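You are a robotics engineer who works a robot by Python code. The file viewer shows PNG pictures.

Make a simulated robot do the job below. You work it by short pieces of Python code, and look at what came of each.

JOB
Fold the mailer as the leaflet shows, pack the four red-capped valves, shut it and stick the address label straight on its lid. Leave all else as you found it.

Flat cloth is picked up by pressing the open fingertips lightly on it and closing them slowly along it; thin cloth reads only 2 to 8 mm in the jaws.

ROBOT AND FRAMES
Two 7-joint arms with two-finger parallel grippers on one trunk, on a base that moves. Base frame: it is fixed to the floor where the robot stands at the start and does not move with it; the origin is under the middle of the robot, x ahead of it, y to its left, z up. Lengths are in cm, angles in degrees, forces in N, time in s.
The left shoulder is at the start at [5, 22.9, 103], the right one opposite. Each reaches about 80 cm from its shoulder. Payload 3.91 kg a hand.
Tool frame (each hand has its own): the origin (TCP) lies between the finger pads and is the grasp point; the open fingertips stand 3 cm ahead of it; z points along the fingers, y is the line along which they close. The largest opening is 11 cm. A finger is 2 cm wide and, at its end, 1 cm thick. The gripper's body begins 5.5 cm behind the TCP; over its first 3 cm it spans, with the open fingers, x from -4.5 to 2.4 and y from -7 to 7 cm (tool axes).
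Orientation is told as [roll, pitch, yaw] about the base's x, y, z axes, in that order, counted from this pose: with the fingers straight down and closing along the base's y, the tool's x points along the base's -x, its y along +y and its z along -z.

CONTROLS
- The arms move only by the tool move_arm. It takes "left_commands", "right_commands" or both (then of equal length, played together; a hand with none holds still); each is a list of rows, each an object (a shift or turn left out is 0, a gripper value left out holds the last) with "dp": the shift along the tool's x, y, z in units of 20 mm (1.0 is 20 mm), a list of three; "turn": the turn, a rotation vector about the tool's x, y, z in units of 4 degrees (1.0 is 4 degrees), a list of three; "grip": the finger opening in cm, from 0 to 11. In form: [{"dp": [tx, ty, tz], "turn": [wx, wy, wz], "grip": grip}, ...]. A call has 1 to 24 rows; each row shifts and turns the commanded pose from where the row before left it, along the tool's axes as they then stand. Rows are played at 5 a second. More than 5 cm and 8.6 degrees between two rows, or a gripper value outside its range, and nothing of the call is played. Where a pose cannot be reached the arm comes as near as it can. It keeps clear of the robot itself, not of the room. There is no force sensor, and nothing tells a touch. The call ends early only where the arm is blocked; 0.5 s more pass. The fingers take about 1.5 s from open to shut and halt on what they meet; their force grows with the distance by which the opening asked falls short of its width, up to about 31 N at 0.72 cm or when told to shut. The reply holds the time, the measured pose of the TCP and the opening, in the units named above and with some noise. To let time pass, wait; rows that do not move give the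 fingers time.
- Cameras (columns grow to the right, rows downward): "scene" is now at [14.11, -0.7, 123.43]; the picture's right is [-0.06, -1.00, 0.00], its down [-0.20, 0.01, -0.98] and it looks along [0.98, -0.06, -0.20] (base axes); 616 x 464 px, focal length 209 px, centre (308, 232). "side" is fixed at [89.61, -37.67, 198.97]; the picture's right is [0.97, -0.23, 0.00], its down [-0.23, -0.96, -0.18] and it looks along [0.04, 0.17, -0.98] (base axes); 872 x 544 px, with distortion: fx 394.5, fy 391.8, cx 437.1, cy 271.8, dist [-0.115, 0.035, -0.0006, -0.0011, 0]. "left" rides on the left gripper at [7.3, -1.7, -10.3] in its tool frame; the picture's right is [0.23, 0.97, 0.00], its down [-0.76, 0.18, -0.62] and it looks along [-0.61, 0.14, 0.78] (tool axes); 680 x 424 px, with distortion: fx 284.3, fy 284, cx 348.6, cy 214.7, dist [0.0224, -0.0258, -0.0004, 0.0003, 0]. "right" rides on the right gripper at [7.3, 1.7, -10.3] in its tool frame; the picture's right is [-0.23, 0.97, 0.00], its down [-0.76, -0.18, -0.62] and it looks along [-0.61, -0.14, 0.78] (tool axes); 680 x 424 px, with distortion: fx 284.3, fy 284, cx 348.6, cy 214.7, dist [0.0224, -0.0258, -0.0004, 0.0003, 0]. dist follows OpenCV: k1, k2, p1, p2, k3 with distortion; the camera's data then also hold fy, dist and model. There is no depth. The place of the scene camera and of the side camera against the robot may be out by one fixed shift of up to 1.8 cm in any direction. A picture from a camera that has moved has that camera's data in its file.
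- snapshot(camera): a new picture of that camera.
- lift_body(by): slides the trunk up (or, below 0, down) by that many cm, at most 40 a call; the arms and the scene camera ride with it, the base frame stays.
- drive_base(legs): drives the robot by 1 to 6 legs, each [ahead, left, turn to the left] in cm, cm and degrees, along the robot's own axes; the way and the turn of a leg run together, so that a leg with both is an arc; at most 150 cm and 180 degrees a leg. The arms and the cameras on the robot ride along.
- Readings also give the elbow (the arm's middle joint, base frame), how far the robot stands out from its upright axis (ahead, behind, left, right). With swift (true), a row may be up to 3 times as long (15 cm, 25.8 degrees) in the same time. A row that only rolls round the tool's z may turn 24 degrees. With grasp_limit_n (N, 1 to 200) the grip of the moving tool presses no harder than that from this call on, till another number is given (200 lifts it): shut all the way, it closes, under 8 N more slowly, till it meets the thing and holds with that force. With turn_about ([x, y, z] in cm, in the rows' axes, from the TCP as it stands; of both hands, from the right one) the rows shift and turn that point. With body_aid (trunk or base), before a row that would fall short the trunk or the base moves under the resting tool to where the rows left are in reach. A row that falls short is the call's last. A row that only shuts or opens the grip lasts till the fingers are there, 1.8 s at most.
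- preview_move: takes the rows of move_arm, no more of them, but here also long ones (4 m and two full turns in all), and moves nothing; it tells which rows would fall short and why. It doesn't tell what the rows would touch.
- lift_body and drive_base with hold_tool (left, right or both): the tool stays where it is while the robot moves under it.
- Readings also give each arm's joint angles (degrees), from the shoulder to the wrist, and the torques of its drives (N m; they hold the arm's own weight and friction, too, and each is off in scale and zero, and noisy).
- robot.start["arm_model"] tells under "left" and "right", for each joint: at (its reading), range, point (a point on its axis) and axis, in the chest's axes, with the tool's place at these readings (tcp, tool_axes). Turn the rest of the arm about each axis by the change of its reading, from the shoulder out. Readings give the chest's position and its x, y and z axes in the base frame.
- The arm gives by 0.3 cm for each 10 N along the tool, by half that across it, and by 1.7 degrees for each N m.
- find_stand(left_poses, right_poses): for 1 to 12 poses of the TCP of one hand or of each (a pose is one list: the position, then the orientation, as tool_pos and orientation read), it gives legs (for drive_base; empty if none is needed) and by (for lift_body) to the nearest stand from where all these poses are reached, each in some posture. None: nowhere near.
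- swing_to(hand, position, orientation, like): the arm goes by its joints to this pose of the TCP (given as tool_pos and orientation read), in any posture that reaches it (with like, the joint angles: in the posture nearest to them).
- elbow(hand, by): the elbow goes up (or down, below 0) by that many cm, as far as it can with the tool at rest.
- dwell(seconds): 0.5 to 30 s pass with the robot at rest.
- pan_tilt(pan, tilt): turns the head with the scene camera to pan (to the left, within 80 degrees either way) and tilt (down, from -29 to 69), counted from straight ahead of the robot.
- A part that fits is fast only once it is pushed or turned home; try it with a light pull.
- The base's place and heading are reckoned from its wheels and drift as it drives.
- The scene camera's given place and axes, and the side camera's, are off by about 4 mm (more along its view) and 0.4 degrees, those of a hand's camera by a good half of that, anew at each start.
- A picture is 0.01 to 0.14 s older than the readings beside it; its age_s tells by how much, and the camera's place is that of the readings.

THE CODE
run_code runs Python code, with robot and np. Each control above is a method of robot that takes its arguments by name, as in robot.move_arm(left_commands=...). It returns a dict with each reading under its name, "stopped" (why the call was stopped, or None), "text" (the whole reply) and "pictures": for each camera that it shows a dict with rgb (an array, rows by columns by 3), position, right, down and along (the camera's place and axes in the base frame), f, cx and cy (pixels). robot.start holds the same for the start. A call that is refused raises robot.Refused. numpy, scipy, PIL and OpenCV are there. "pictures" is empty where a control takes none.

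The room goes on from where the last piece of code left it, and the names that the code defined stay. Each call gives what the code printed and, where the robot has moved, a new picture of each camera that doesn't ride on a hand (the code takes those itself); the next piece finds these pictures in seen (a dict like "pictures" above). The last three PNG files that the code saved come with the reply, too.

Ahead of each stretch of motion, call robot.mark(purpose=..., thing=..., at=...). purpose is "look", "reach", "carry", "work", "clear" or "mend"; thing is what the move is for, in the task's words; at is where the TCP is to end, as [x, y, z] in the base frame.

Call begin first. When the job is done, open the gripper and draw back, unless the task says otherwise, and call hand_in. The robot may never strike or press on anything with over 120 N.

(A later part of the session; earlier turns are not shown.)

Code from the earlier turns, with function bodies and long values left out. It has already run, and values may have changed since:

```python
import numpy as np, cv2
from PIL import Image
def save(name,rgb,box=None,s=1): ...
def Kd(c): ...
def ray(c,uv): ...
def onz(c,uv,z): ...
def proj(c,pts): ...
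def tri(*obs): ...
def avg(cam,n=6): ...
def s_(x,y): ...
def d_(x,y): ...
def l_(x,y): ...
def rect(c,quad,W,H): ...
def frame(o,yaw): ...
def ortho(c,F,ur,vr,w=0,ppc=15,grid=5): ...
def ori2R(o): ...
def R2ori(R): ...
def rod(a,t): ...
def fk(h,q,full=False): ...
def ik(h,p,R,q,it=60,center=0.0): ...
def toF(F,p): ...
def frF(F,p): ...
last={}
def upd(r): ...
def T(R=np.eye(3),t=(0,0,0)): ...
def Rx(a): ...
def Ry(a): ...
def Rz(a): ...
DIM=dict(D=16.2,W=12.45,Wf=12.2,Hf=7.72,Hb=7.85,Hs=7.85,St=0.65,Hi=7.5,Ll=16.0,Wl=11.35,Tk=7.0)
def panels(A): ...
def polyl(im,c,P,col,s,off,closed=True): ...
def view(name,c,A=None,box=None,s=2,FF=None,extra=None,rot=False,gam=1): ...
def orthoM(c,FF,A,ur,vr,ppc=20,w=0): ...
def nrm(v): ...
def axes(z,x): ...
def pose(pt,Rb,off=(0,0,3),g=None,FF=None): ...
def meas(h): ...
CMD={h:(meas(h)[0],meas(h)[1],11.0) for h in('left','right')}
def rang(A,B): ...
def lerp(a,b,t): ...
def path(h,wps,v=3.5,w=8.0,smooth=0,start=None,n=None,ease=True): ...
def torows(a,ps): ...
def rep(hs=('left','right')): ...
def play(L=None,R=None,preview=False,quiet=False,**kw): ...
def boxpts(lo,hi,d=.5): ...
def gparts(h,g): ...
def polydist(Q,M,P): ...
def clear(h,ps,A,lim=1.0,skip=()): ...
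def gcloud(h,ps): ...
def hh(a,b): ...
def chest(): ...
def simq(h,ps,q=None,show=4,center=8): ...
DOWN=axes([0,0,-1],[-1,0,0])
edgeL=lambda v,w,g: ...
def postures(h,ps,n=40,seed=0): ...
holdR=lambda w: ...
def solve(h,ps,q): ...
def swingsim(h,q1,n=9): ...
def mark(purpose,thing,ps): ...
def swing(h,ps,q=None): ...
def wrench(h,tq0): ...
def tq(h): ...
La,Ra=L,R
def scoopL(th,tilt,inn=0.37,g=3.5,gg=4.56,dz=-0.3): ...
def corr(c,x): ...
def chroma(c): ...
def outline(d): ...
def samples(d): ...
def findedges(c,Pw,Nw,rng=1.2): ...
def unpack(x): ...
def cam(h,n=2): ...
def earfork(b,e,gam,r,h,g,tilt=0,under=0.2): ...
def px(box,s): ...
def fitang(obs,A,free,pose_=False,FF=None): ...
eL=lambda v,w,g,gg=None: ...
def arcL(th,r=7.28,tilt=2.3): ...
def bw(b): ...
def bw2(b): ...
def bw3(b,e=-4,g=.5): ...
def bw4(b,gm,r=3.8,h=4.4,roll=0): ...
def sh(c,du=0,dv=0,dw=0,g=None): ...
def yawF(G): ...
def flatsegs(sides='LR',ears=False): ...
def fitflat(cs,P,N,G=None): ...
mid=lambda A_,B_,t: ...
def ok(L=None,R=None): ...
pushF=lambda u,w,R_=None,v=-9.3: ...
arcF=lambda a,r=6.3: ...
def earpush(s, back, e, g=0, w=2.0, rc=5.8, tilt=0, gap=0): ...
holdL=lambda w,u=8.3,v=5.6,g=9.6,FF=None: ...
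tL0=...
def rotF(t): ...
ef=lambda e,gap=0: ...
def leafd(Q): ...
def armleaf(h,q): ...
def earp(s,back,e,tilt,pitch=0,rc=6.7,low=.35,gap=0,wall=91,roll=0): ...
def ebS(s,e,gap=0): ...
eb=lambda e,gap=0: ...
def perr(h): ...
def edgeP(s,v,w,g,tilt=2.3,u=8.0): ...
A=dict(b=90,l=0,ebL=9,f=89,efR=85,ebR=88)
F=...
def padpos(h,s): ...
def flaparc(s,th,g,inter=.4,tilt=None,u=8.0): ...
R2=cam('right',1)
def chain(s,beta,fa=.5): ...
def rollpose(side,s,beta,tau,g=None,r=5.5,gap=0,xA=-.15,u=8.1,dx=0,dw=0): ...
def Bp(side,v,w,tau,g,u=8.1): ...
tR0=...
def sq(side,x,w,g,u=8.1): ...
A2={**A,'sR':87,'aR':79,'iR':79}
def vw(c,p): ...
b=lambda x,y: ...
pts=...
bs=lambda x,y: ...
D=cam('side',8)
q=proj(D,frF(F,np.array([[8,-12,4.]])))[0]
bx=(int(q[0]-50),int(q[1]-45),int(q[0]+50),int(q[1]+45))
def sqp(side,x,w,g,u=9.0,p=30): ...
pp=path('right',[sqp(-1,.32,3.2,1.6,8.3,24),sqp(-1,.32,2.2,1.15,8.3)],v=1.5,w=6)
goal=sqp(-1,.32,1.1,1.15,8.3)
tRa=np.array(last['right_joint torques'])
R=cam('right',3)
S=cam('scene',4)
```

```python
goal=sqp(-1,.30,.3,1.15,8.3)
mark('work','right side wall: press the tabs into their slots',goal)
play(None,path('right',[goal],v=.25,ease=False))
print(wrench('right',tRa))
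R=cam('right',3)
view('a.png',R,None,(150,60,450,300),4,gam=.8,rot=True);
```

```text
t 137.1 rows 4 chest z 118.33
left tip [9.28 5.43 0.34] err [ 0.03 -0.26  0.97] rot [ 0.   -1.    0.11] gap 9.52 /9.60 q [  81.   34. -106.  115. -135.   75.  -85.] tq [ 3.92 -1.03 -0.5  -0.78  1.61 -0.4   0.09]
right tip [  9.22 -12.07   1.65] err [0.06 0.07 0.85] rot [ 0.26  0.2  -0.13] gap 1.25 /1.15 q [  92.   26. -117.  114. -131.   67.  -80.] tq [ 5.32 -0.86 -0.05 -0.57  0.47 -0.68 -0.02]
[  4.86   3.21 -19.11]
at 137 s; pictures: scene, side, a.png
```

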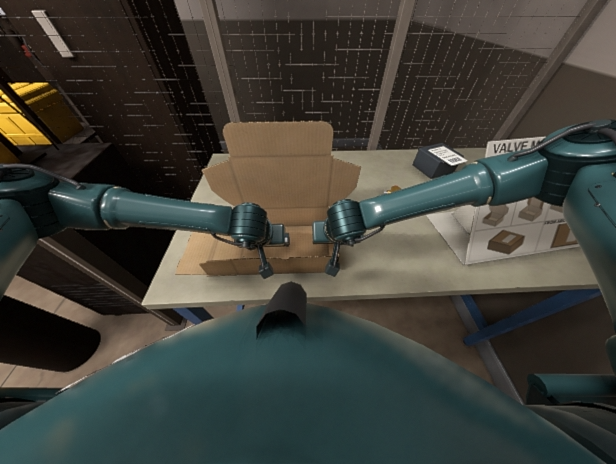

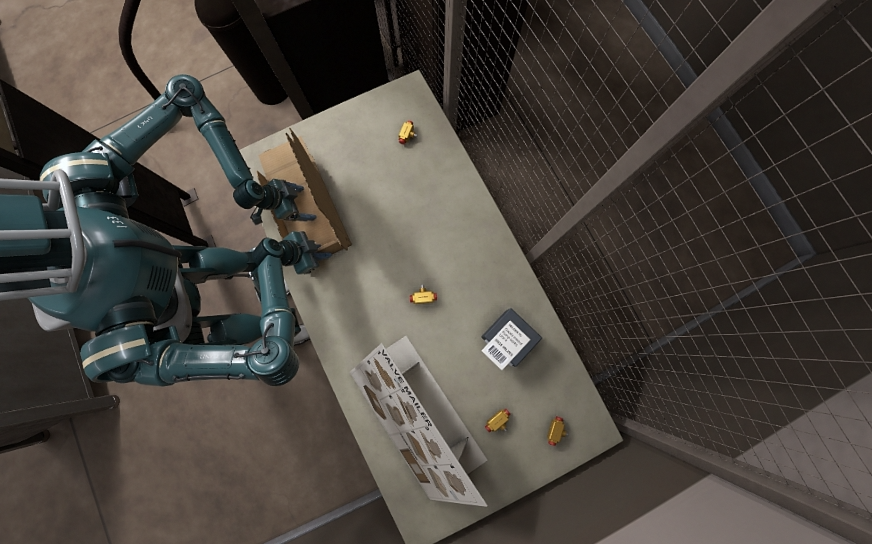

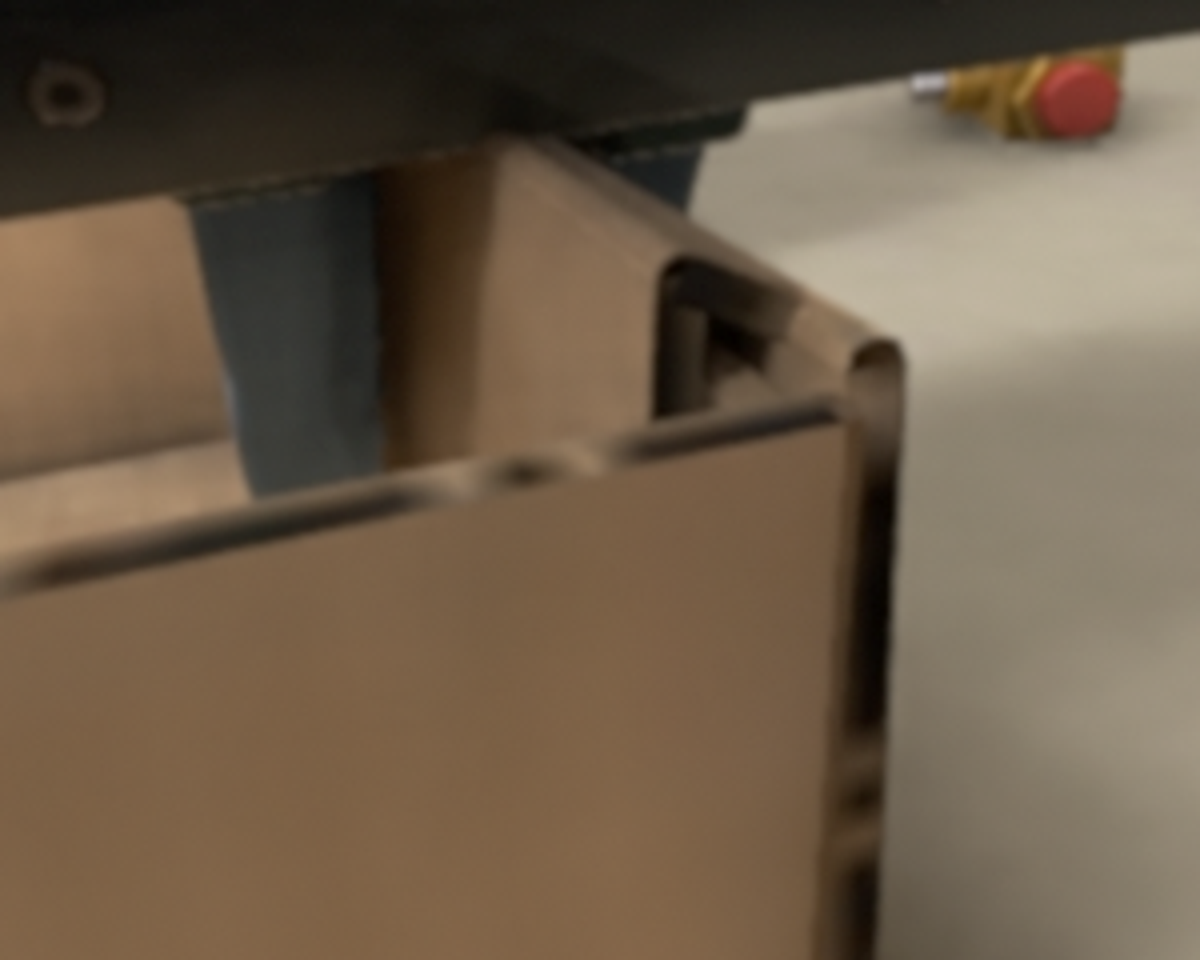

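```python
def onu(c,p,u,FF=None):
    FF=FF or F;o,d=ray(c,np.array(p,float));o=toF(FF,o);d=FF[1].T@d;return o+d*(u-o[0])/d[0]
R=cam('right',6);print(toF(F,R['position']))
b=lambda x,y:(450-x/4-.5,300-y/4-.5)
for u in (0,.3):
  for k,p in {'H1':b(875,368),'H2':b(683,285),'ftopR':b(835,405),'ftopL':b(20,580),'wall_out':b(880,900),'wall_in':b(835,900),'front_edge':b(815,900)}.items(): print(u,k,onu(R,p,u))
print(vw(R,b(510,140)),vw(R,b(680,258)))
view('a.png',R,{**A,'aR':60,'iR':120},(150,60,450,300),4,gam=.7,rot=True);
```

```text
[ -3.59 -10.09   9.64]
0 H1 [  0.   -12.45   7.69]
0 H2 [  0.   -11.68   8.17]
0 ftopR [  0.   -12.29   7.57]
0 ftopL [ 0.   -9.22  7.53]
0 wall_out [  0.   -12.61   4.87]
0 wall_in [  0.   -12.37   4.95]
0 front_edge [ -0.   -12.27   4.99]
0.3 H1 [  0.3  -12.65   7.53]
0.3 H2 [  0.3  -11.82   8.05]
0.3 ftopR [  0.3  -12.48   7.39]
0.3 ftopL [ 0.3  -9.15  7.36]
0.3 wall_out [  0.3  -12.82   4.47]
0.3 wall_in [  0.3  -12.56   4.56]
0.3 front_edge [  0.3  -12.45   4.6 ]
(array([-10.09,   9.64]), array([-0.76, -0.65]), np.float64(-49.57620034390357)) (array([-10.09,   9.64]), array([-0.76, -0.65]), np.float64(-49.193071023910775))
at 137 s; pictures: a.png
```

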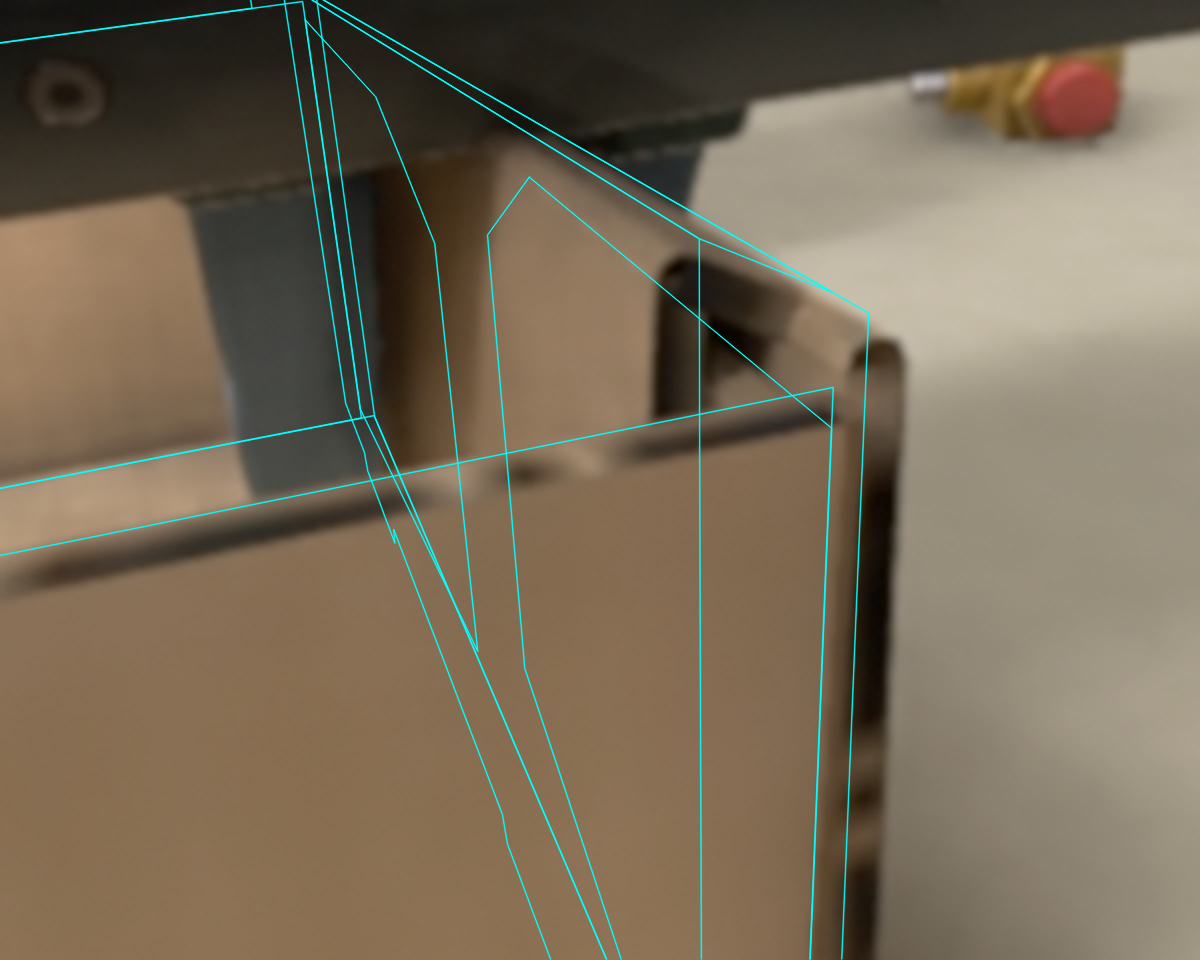

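```python
ims=[view(None,R,None,(200,160,320,280),4,gam=.7,rot=True)]
for w in (-.25,-.8):
    goal=sqp(-1,.30,w,1.15,8.3);mark('work','right side wall: press the tabs into their slots',goal)
    play(None,path('right',[goal],v=.3,ease=False),quiet=True);rep(['right']);print(wrench('right',tRa))
    R=cam('right',3);print(toF(F,R['position']));ims.append(view(None,R,None,(200,160,320,280),4,gam=.7,rot=True))
Image.fromarray(np.hstack(ims)).save('a.png')
```

```text
right tip [  9.15 -12.06   1.49] err [0.01 0.08 1.25] rot [ 0.26  0.5  -0.13] gap 1.27 /1.15 q [  92.   26. -117.  113. -131.   67.  -80.] tq [ 2.46 -0.82 -2.16 -0.09  0.88 -1.02 -0.03]
[  5.42   4.26 -26.03]
[ -3.56 -10.08   9.36]
right tip [  9.12 -11.95   1.31] err [0.01 0.19 1.64] rot [ 0.44  1.2  -0.13] gap 1.28 /1.15 q [  92.   26. -117.  113. -130.   67.  -80.] tq [-1.07 -1.7  -4.59 -0.14  1.1  -1.68  0.01]
[  8.39   7.14 -36.53]
[ -3.7  -10.15   9.48]
at 139 s; pictures: scene, side, a.png
```

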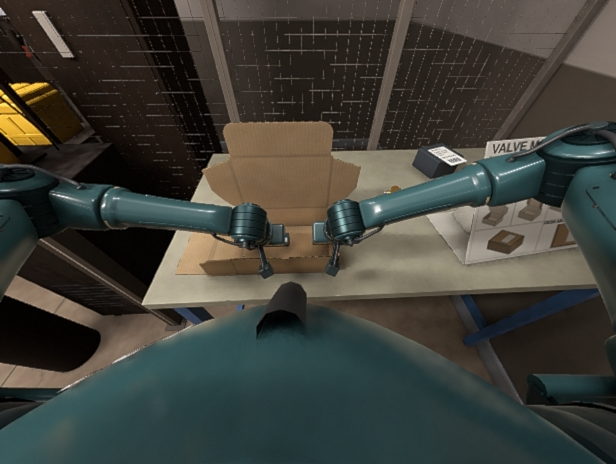

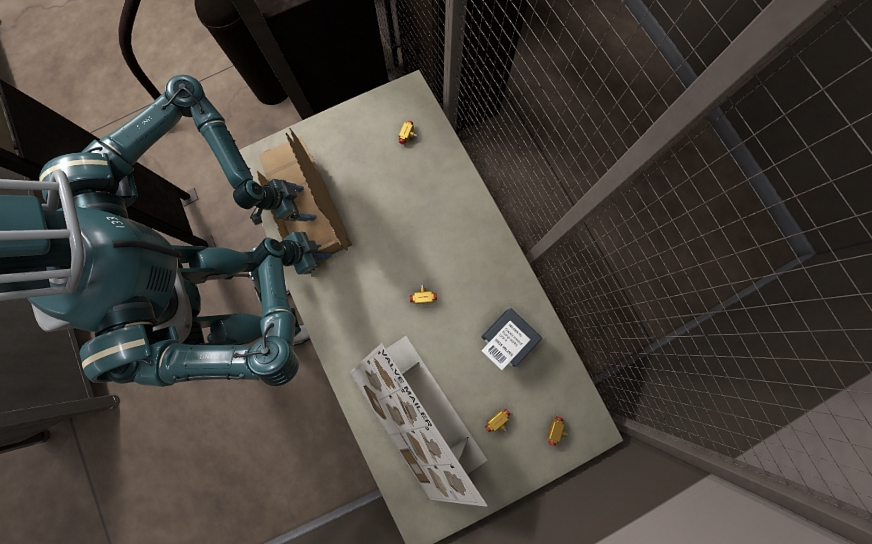

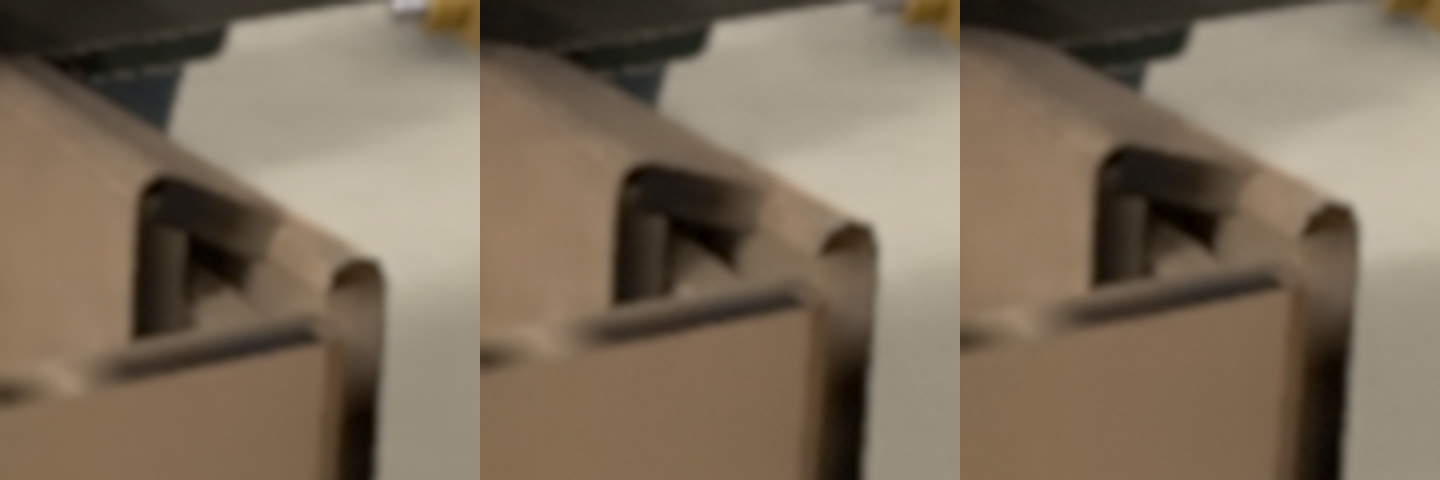

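```python
goal=sqp(-1,.30,-.8,.4,8.3);mark('work','right side wall: press the tabs into their slots',goal)
play(None,[sqp(-1,.30,-.8,.8,8.3),goal,goal],quiet=True);rep(['right']);print(wrench('right',tRa))
R=cam('right',3);print(toF(F,R['position']));ims.append(view(None,R,None,(200,160,320,280),4,gam=.7,rot=True))
Image.fromarray(np.hstack(ims[1:])).save('a.png')
view('b.png',R,None,(150,0,450,300),3.5,gam=.8,rot=True);
```

```text
right tip [  8.99 -12.     1.39] err [-0.11  0.15  1.72] rot [ 0.36  1.3  -0.68] gap 0.94 /0.40 q [  92.   26. -117.  113. -130.   67.  -80.] tq [-1.17 -2.85 -4.55  0.09  0.9  -1.79 -0.19]
[  8.85   7.93 -36.72]
[ -3.56 -10.04   9.39]
at 140 s; pictures: scene, side, a.png, b.png
```

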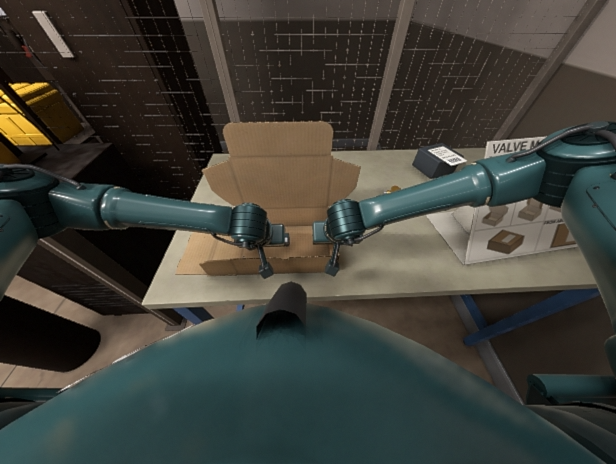

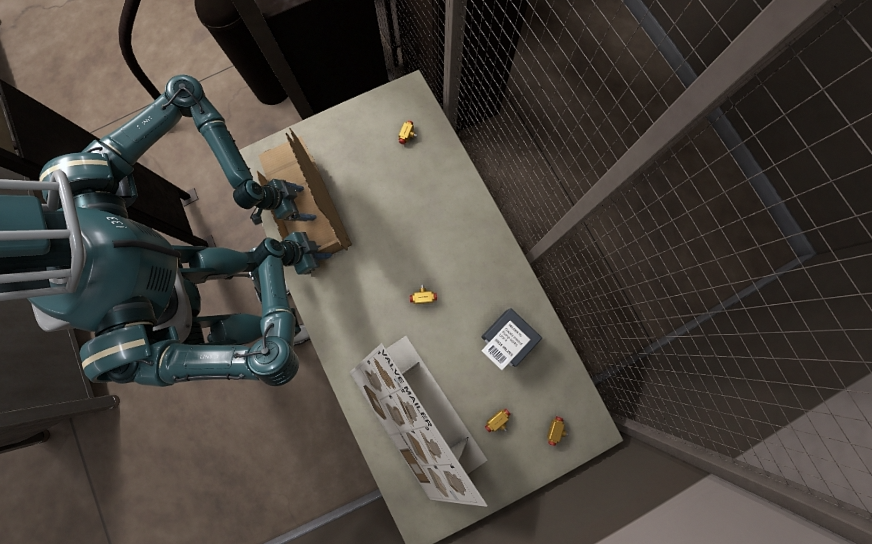

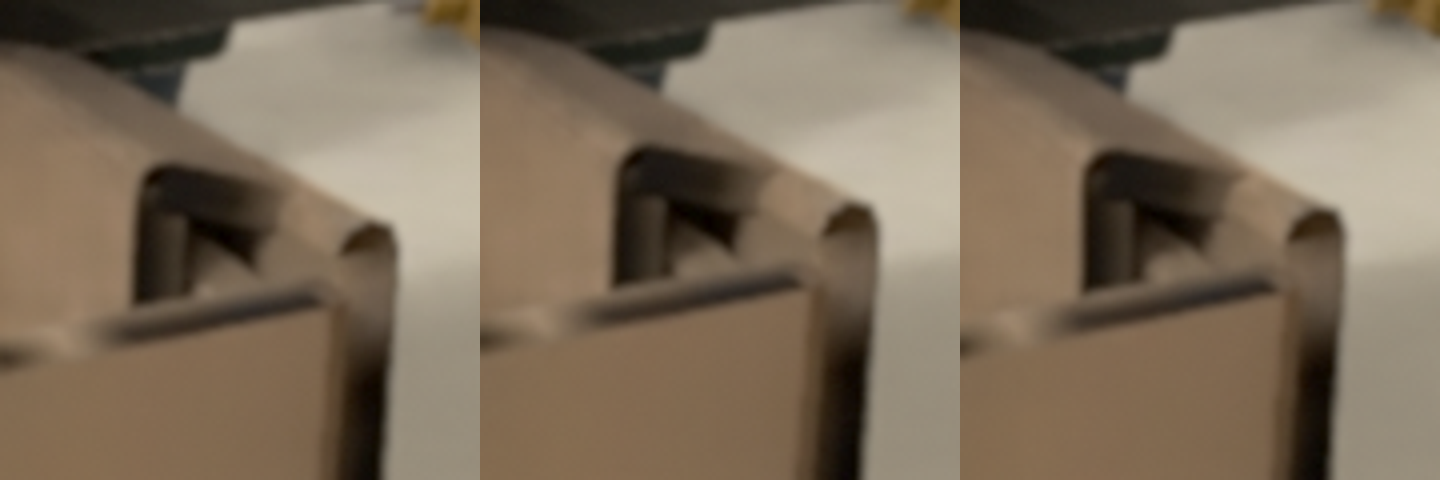

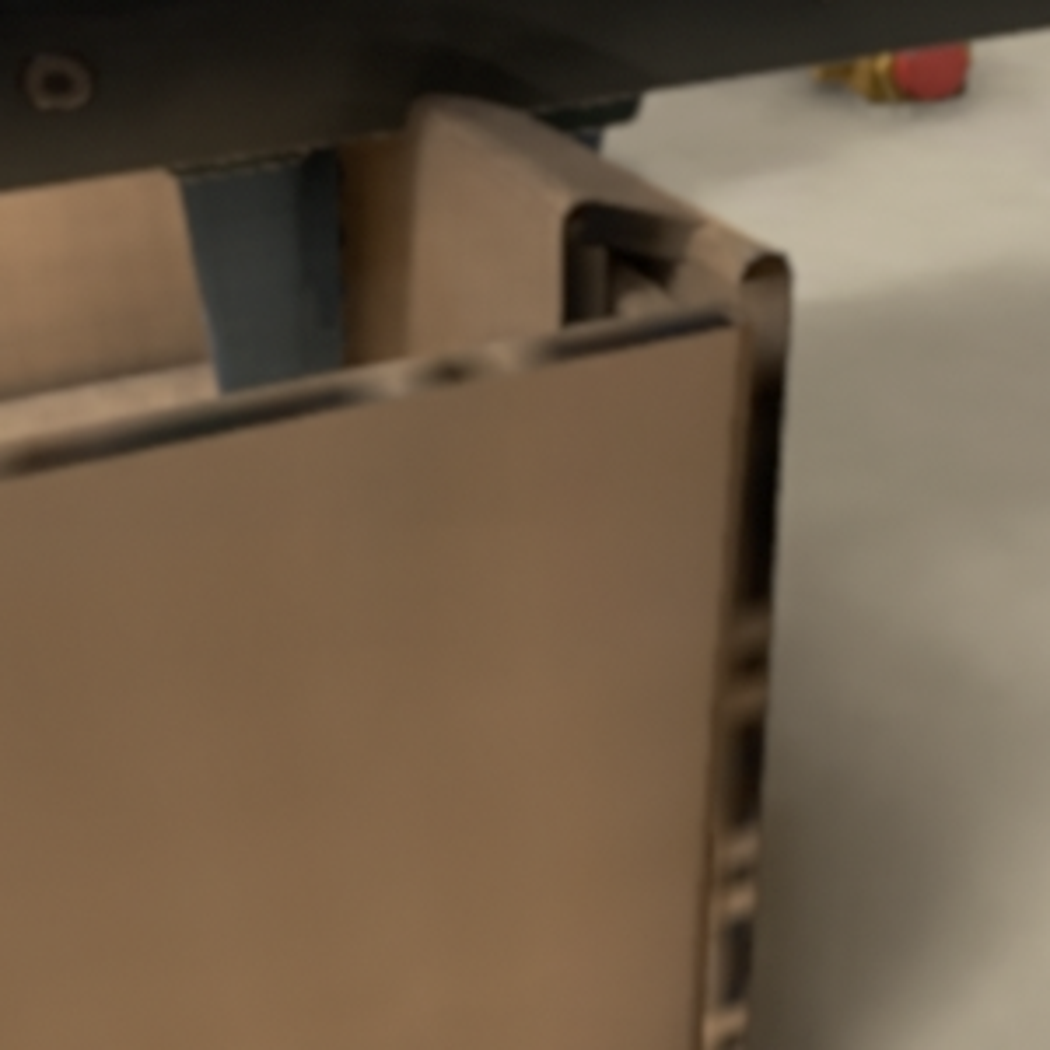

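```python
ims=[view(None,R,None,(190,100,370,280),3,gam=.7,rot=True)]
goal=sqp(-1,.30,-.5,2.2,8.3);mark('work','right side wall: try whether the tabs hold',sqp(-1,.3,2.0,2.2,8.3))
play(None,[goal,goal,goal],quiet=True);rep(['right']);print(wrench('right',tRa))
R=cam('right',3);ims.append(view(None,R,None,(190,100,370,280),3,gam=.7,rot=True))
Image.fromarray(np.hstack(ims)).save('a.png')
```

```text
right tip [  8.97 -11.95   1.26] err [-0.12  0.15  1.29] rot [0.97 1.5  0.06] gap 2.17 /2.20 q [  92.   26. -117.  113. -130.   66.  -81.] tq [ 1.52 -1.41 -2.72 -0.29  0.54 -0.96 -0.04]
[  7.31   4.98 -28.61]
at 141 s; pictures: scene, side, a.png
```

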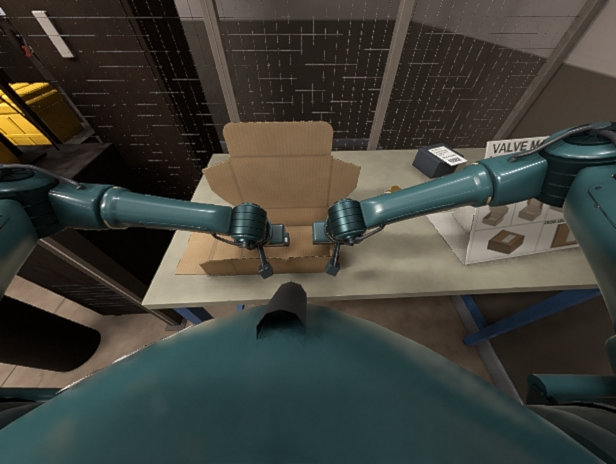

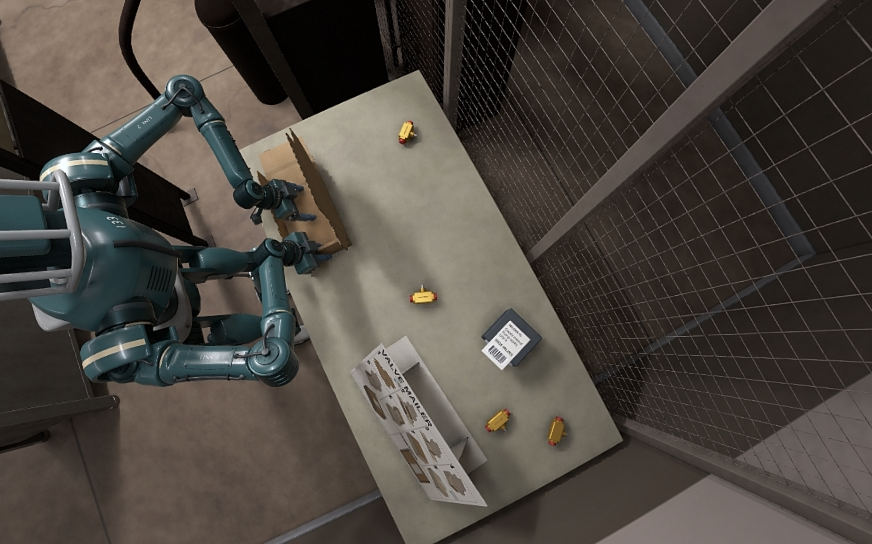

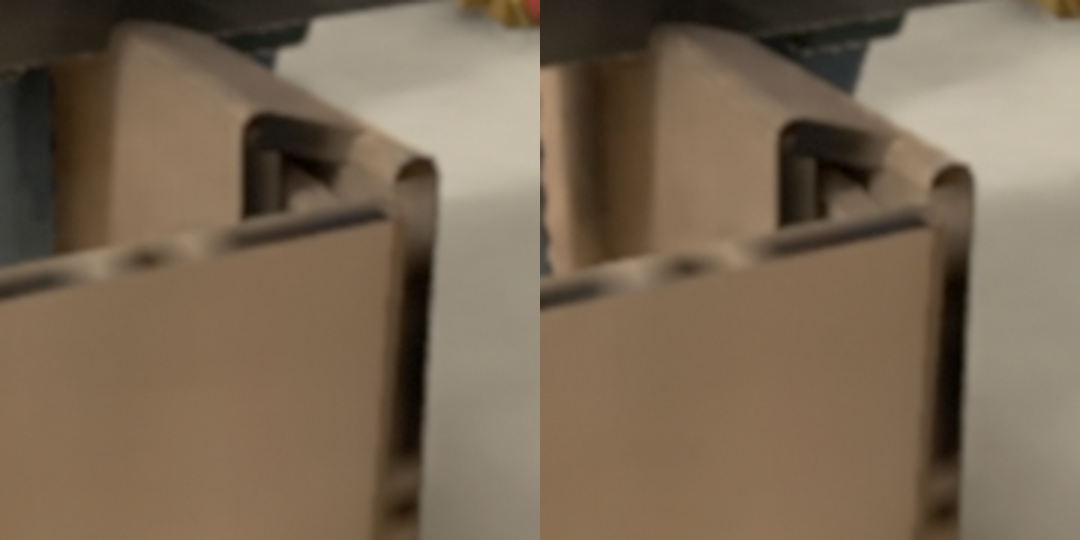

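```python
goal=sqp(-1,.45,2.6,2.6,8.3)
play(None,path('right',[sqp(-1,.35,1.2,2.2,8.3),goal],v=.7),quiet=True);rep(['right']);print(wrench('right',tRa))
R=cam('right',3);S=cam('scene',4)
view('a.png',R,None,(150,60,450,300),4,gam=.8,rot=True);view('b.png',S,None,(280,200,380,300),9,gam=.8);
```

```text
right tip [  9.32 -11.93   3.25] err [0.14 0.06 0.14] rot [ 0.17 -0.3   0.02] gap 2.69 /2.60 q [  94.   26. -116.  115. -130.   68.  -80.] tq [13.26 -0.05  5.23  0.06 -0.31  0.29  0.05]
[-1.01 -0.55  2.34]
at 142 s; pictures: scene, side, a.png, b.png
```

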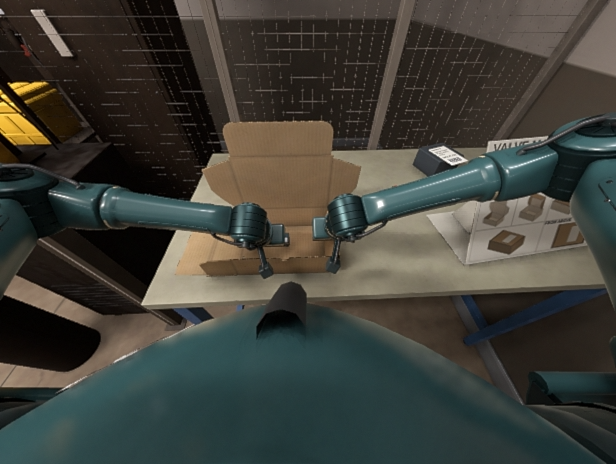

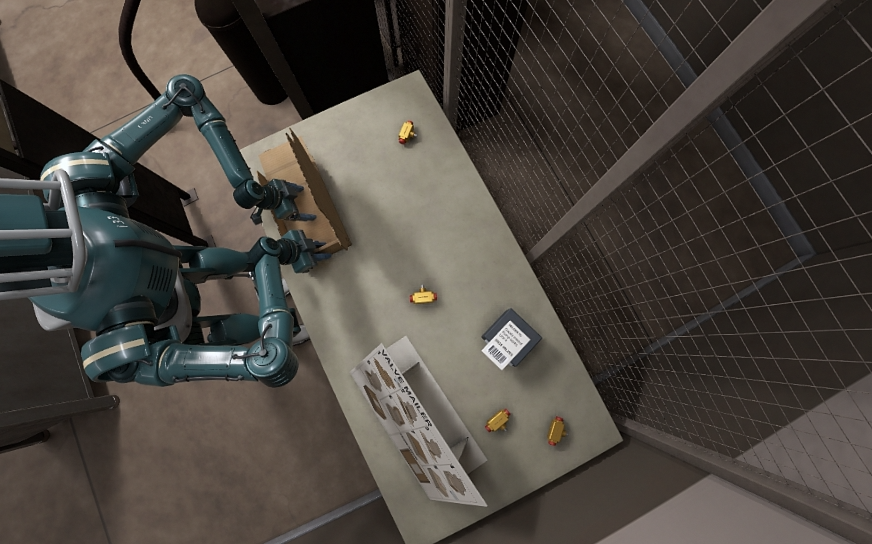

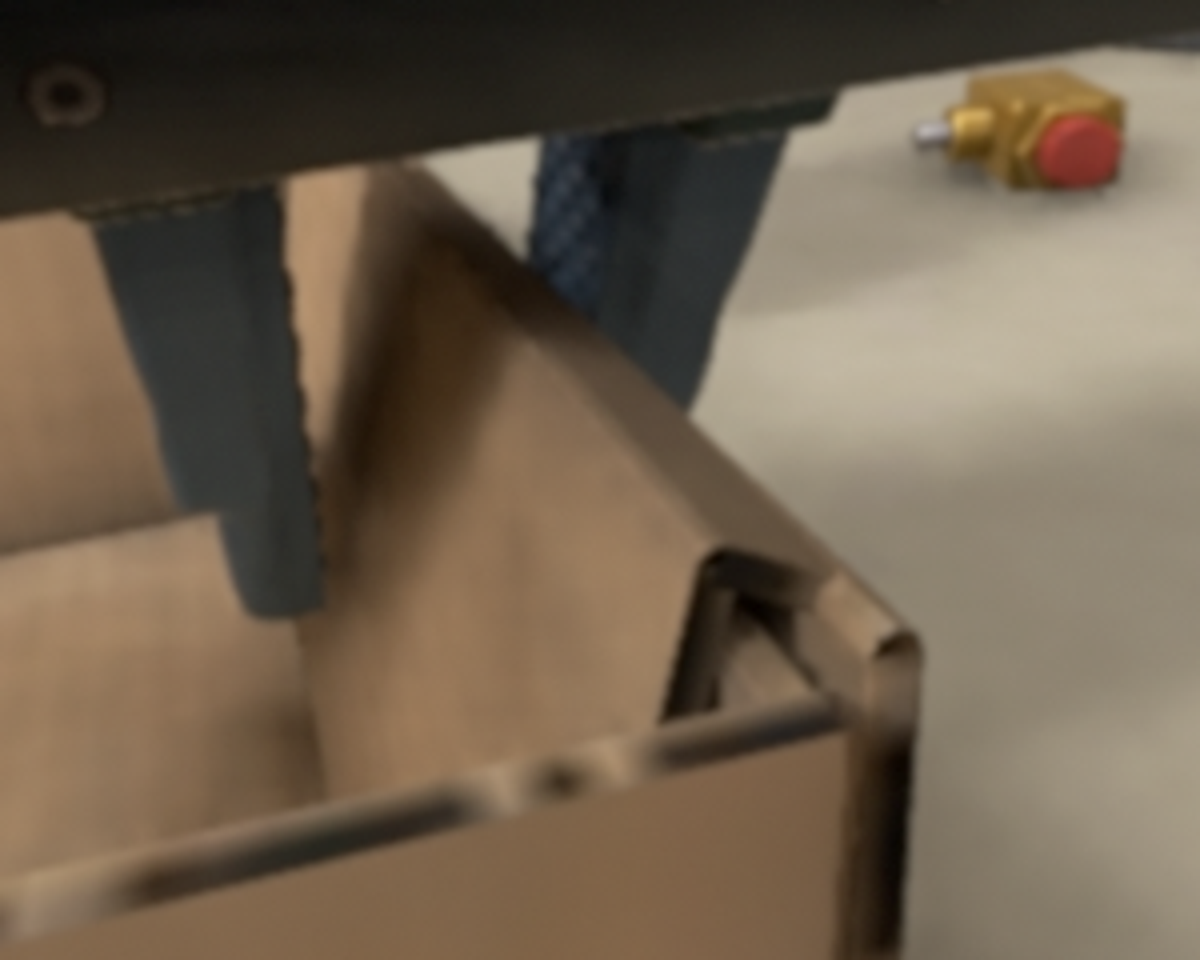

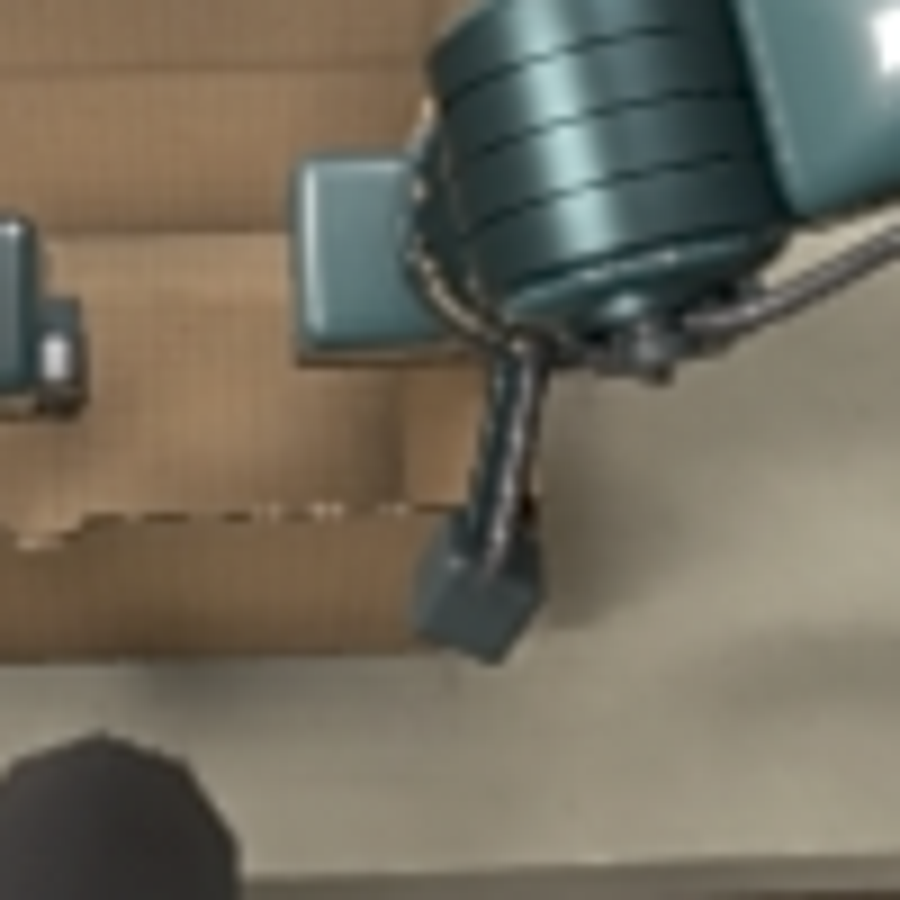

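```python
R=cam('right',8);print(toF(F,R['position']))
b=lambda x,y:(450-x/4-.5,300-y/4-.5)
for u in (-.5,0,.3):
  for k,p in {'H1':b(895,662),'H2':b(722,578),'ftopR':b(838,712),'wall_out':b(908,900),'wall_in':b(862,900)}.items(): print(u,k,onu(R,p,u))
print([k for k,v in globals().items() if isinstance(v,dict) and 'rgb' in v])
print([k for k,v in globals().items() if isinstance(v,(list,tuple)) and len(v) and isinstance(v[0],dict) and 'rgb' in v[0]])
import os,glob;print(sorted(glob.glob('*.png')))
view('a.png',R,None,(200,20,340,200),7,gam=.6,rot=True);
```

```text
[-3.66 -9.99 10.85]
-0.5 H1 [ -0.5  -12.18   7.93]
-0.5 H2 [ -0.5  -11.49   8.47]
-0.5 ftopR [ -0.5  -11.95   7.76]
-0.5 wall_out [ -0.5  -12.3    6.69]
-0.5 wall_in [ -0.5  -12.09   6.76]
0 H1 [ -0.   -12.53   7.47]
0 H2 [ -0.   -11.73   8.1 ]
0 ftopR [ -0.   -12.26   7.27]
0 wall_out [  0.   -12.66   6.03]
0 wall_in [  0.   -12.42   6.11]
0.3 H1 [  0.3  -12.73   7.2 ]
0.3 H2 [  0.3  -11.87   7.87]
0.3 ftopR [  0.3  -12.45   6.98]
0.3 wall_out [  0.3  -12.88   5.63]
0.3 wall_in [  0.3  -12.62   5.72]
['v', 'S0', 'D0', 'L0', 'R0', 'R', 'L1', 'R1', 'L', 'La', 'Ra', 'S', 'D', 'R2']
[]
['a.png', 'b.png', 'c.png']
at 142 s; pictures: a.png
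```

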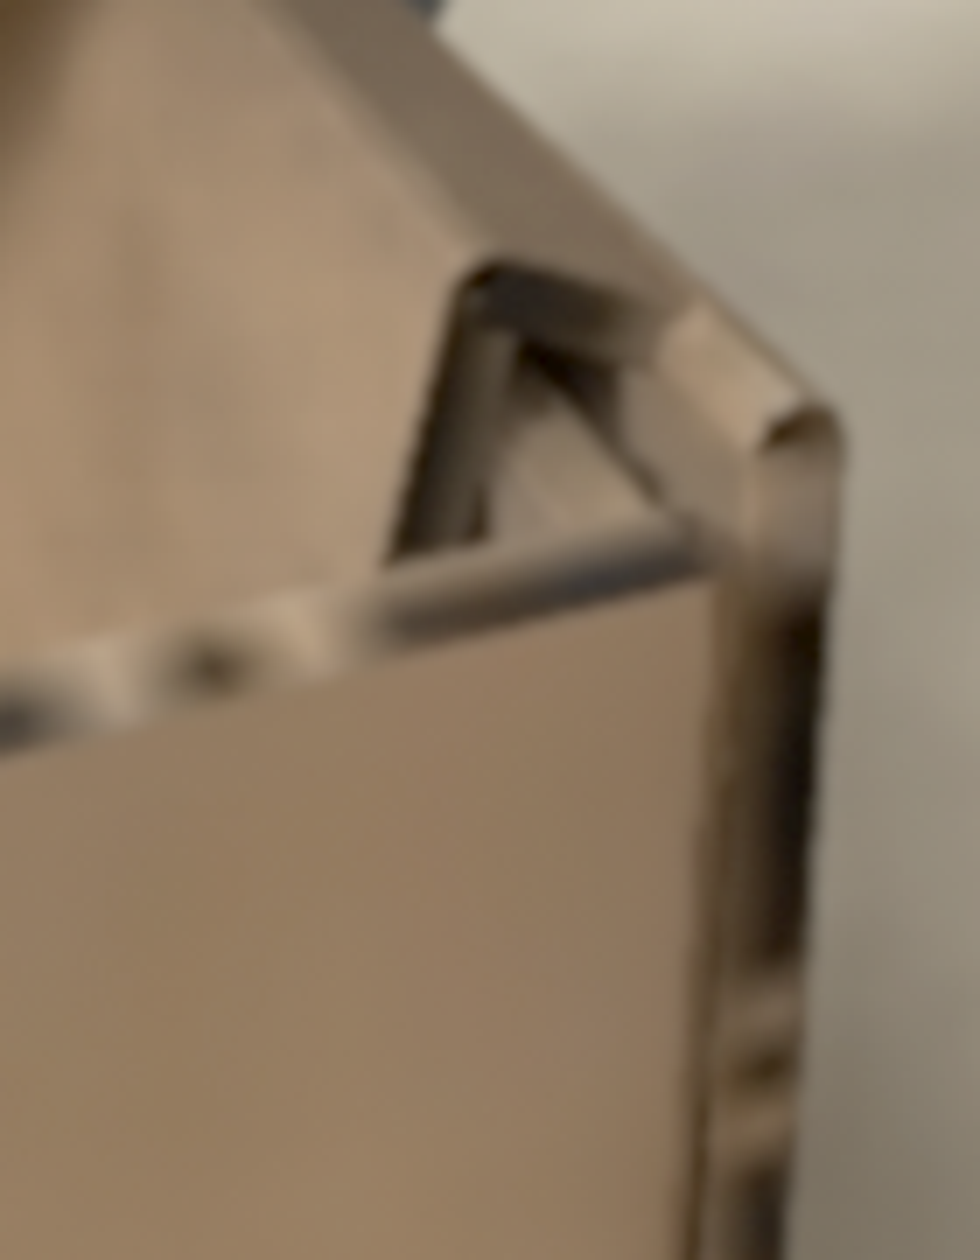

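```python
ims2=[]
for k in ['L0','R0','L1','R1','La','Ra','R2','v']:
    c=globals()[k];print(k,c['rgb'].shape,toF(F,np.array(c['position'])))
    im=cv2.resize(c['rgb'],(680,424)).copy();cv2.putText(im,k,(10,30),0,1,(255,0,0),2);ims2.append(im)
Image.fromarray(np.vstack([np.hstack(ims2[i:i+2]) for i in (0,2,4,6)])).save('a.png')
```

```text
L0 (424, 680, 3) [-11.62   0.59  32.76]
R0 (424, 680, 3) [-33.94 -31.47  39.28]
L1 (424, 680, 3) [ 3.49 -1.99 47.69]
R1 (424, 680, 3) [-13.08 -37.42  54.22]
La (424, 680, 3) [29.05 14.55 15.13]
Ra (424, 680, 3) [-4.57 -6.98  8.14]
R2 (424, 680, 3) [  0.82 -22.6   15.29]
v (544, 872, 3) [ 27.7  -49.19 113.69]
at 142 s; pictures: a.png
```

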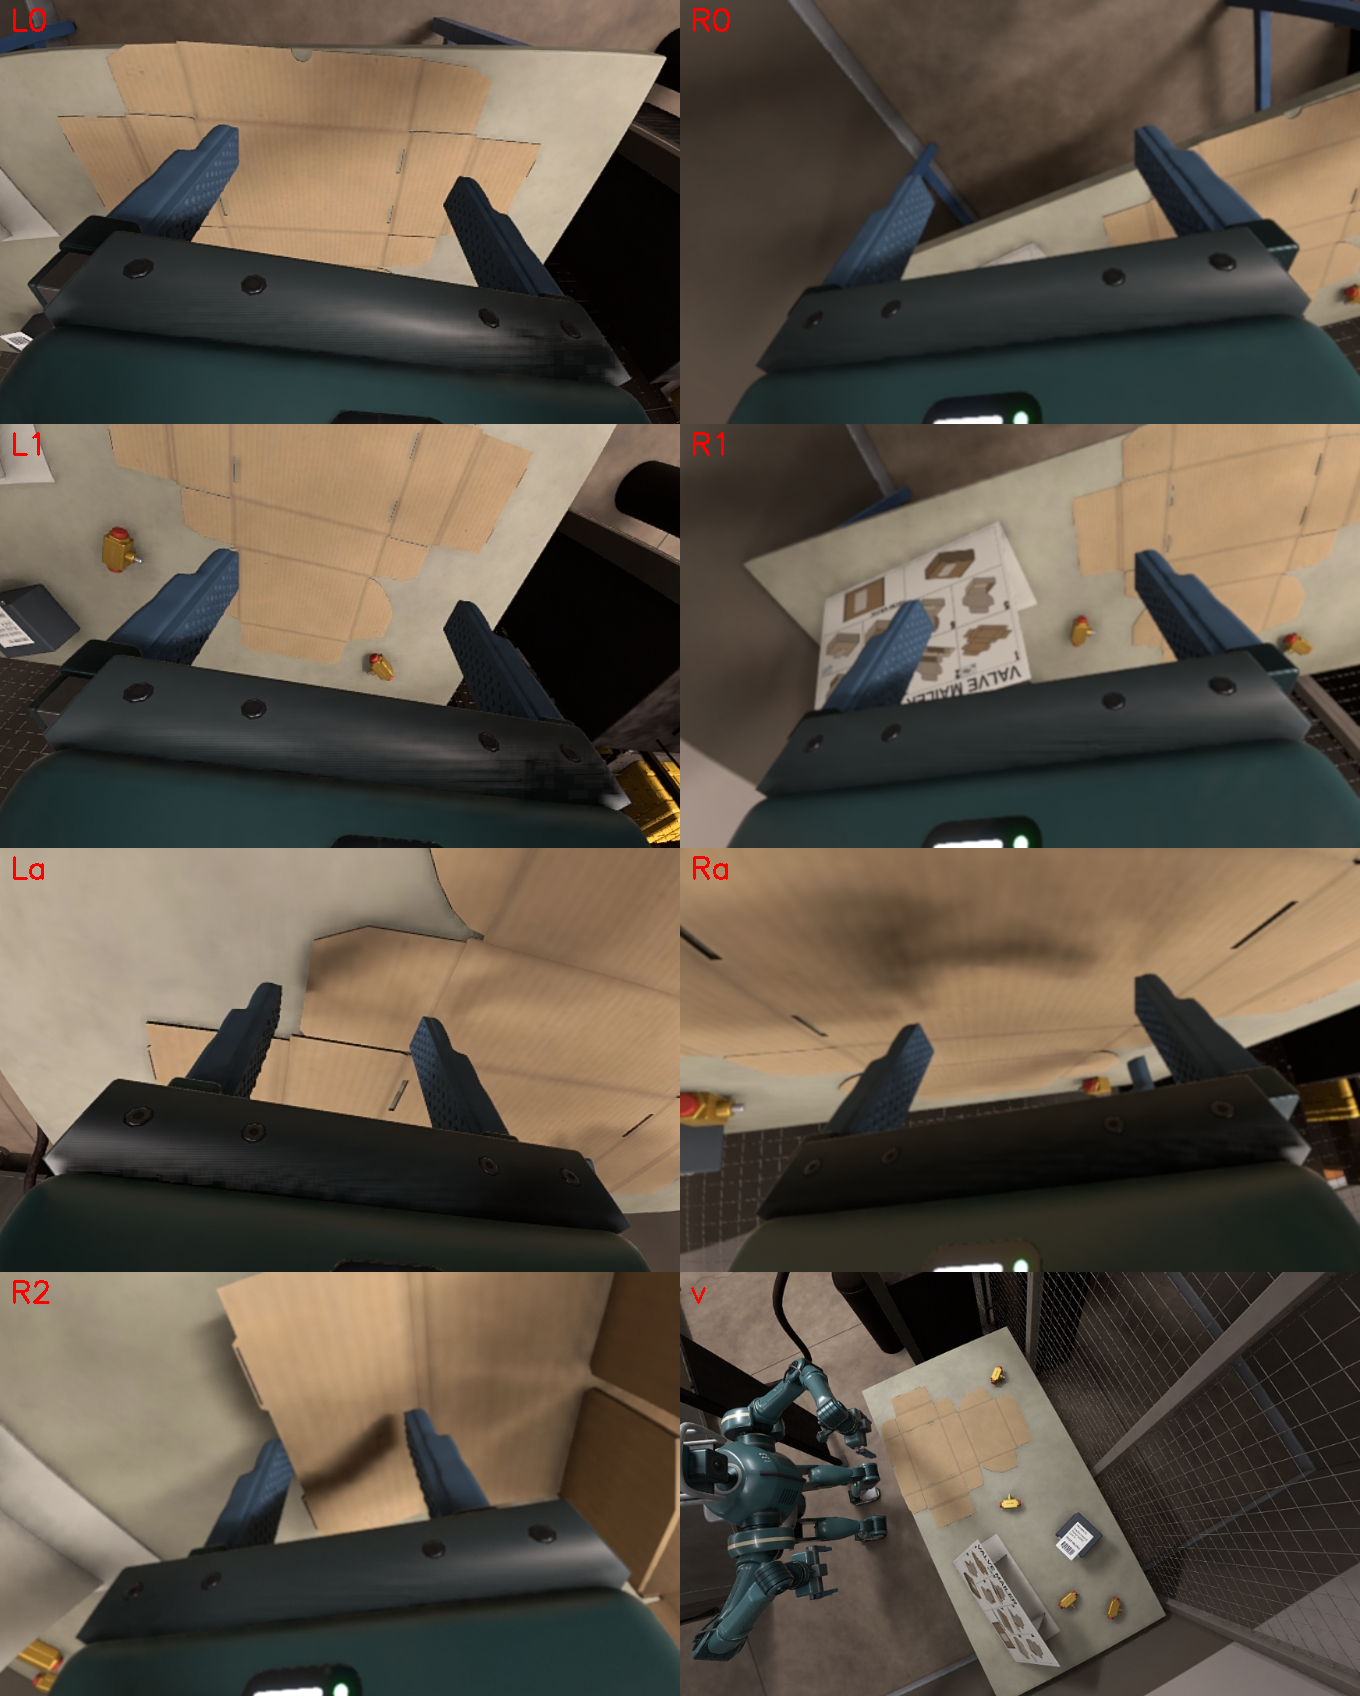

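```python
i1=view(None,R2,None,(205,0,305,200),5,gam=.8);i2=view(None,La,None,(355,170,455,270),10,gam=1)
Image.fromarray(np.hstack([i1,i2])).save('a.png')
i3=view(None,Ra,None,(500,30,660,120),8);i4=view(None,La,None,(135,160,295,250),8)
Image.fromarray(np.vstack([i3,i4])).save('b.png')
view('c.png',R2,None,(380,0,460,140),8,gam=1.6);
```

```text
at 142 s; pictures: a.png, b.png, c.png
```

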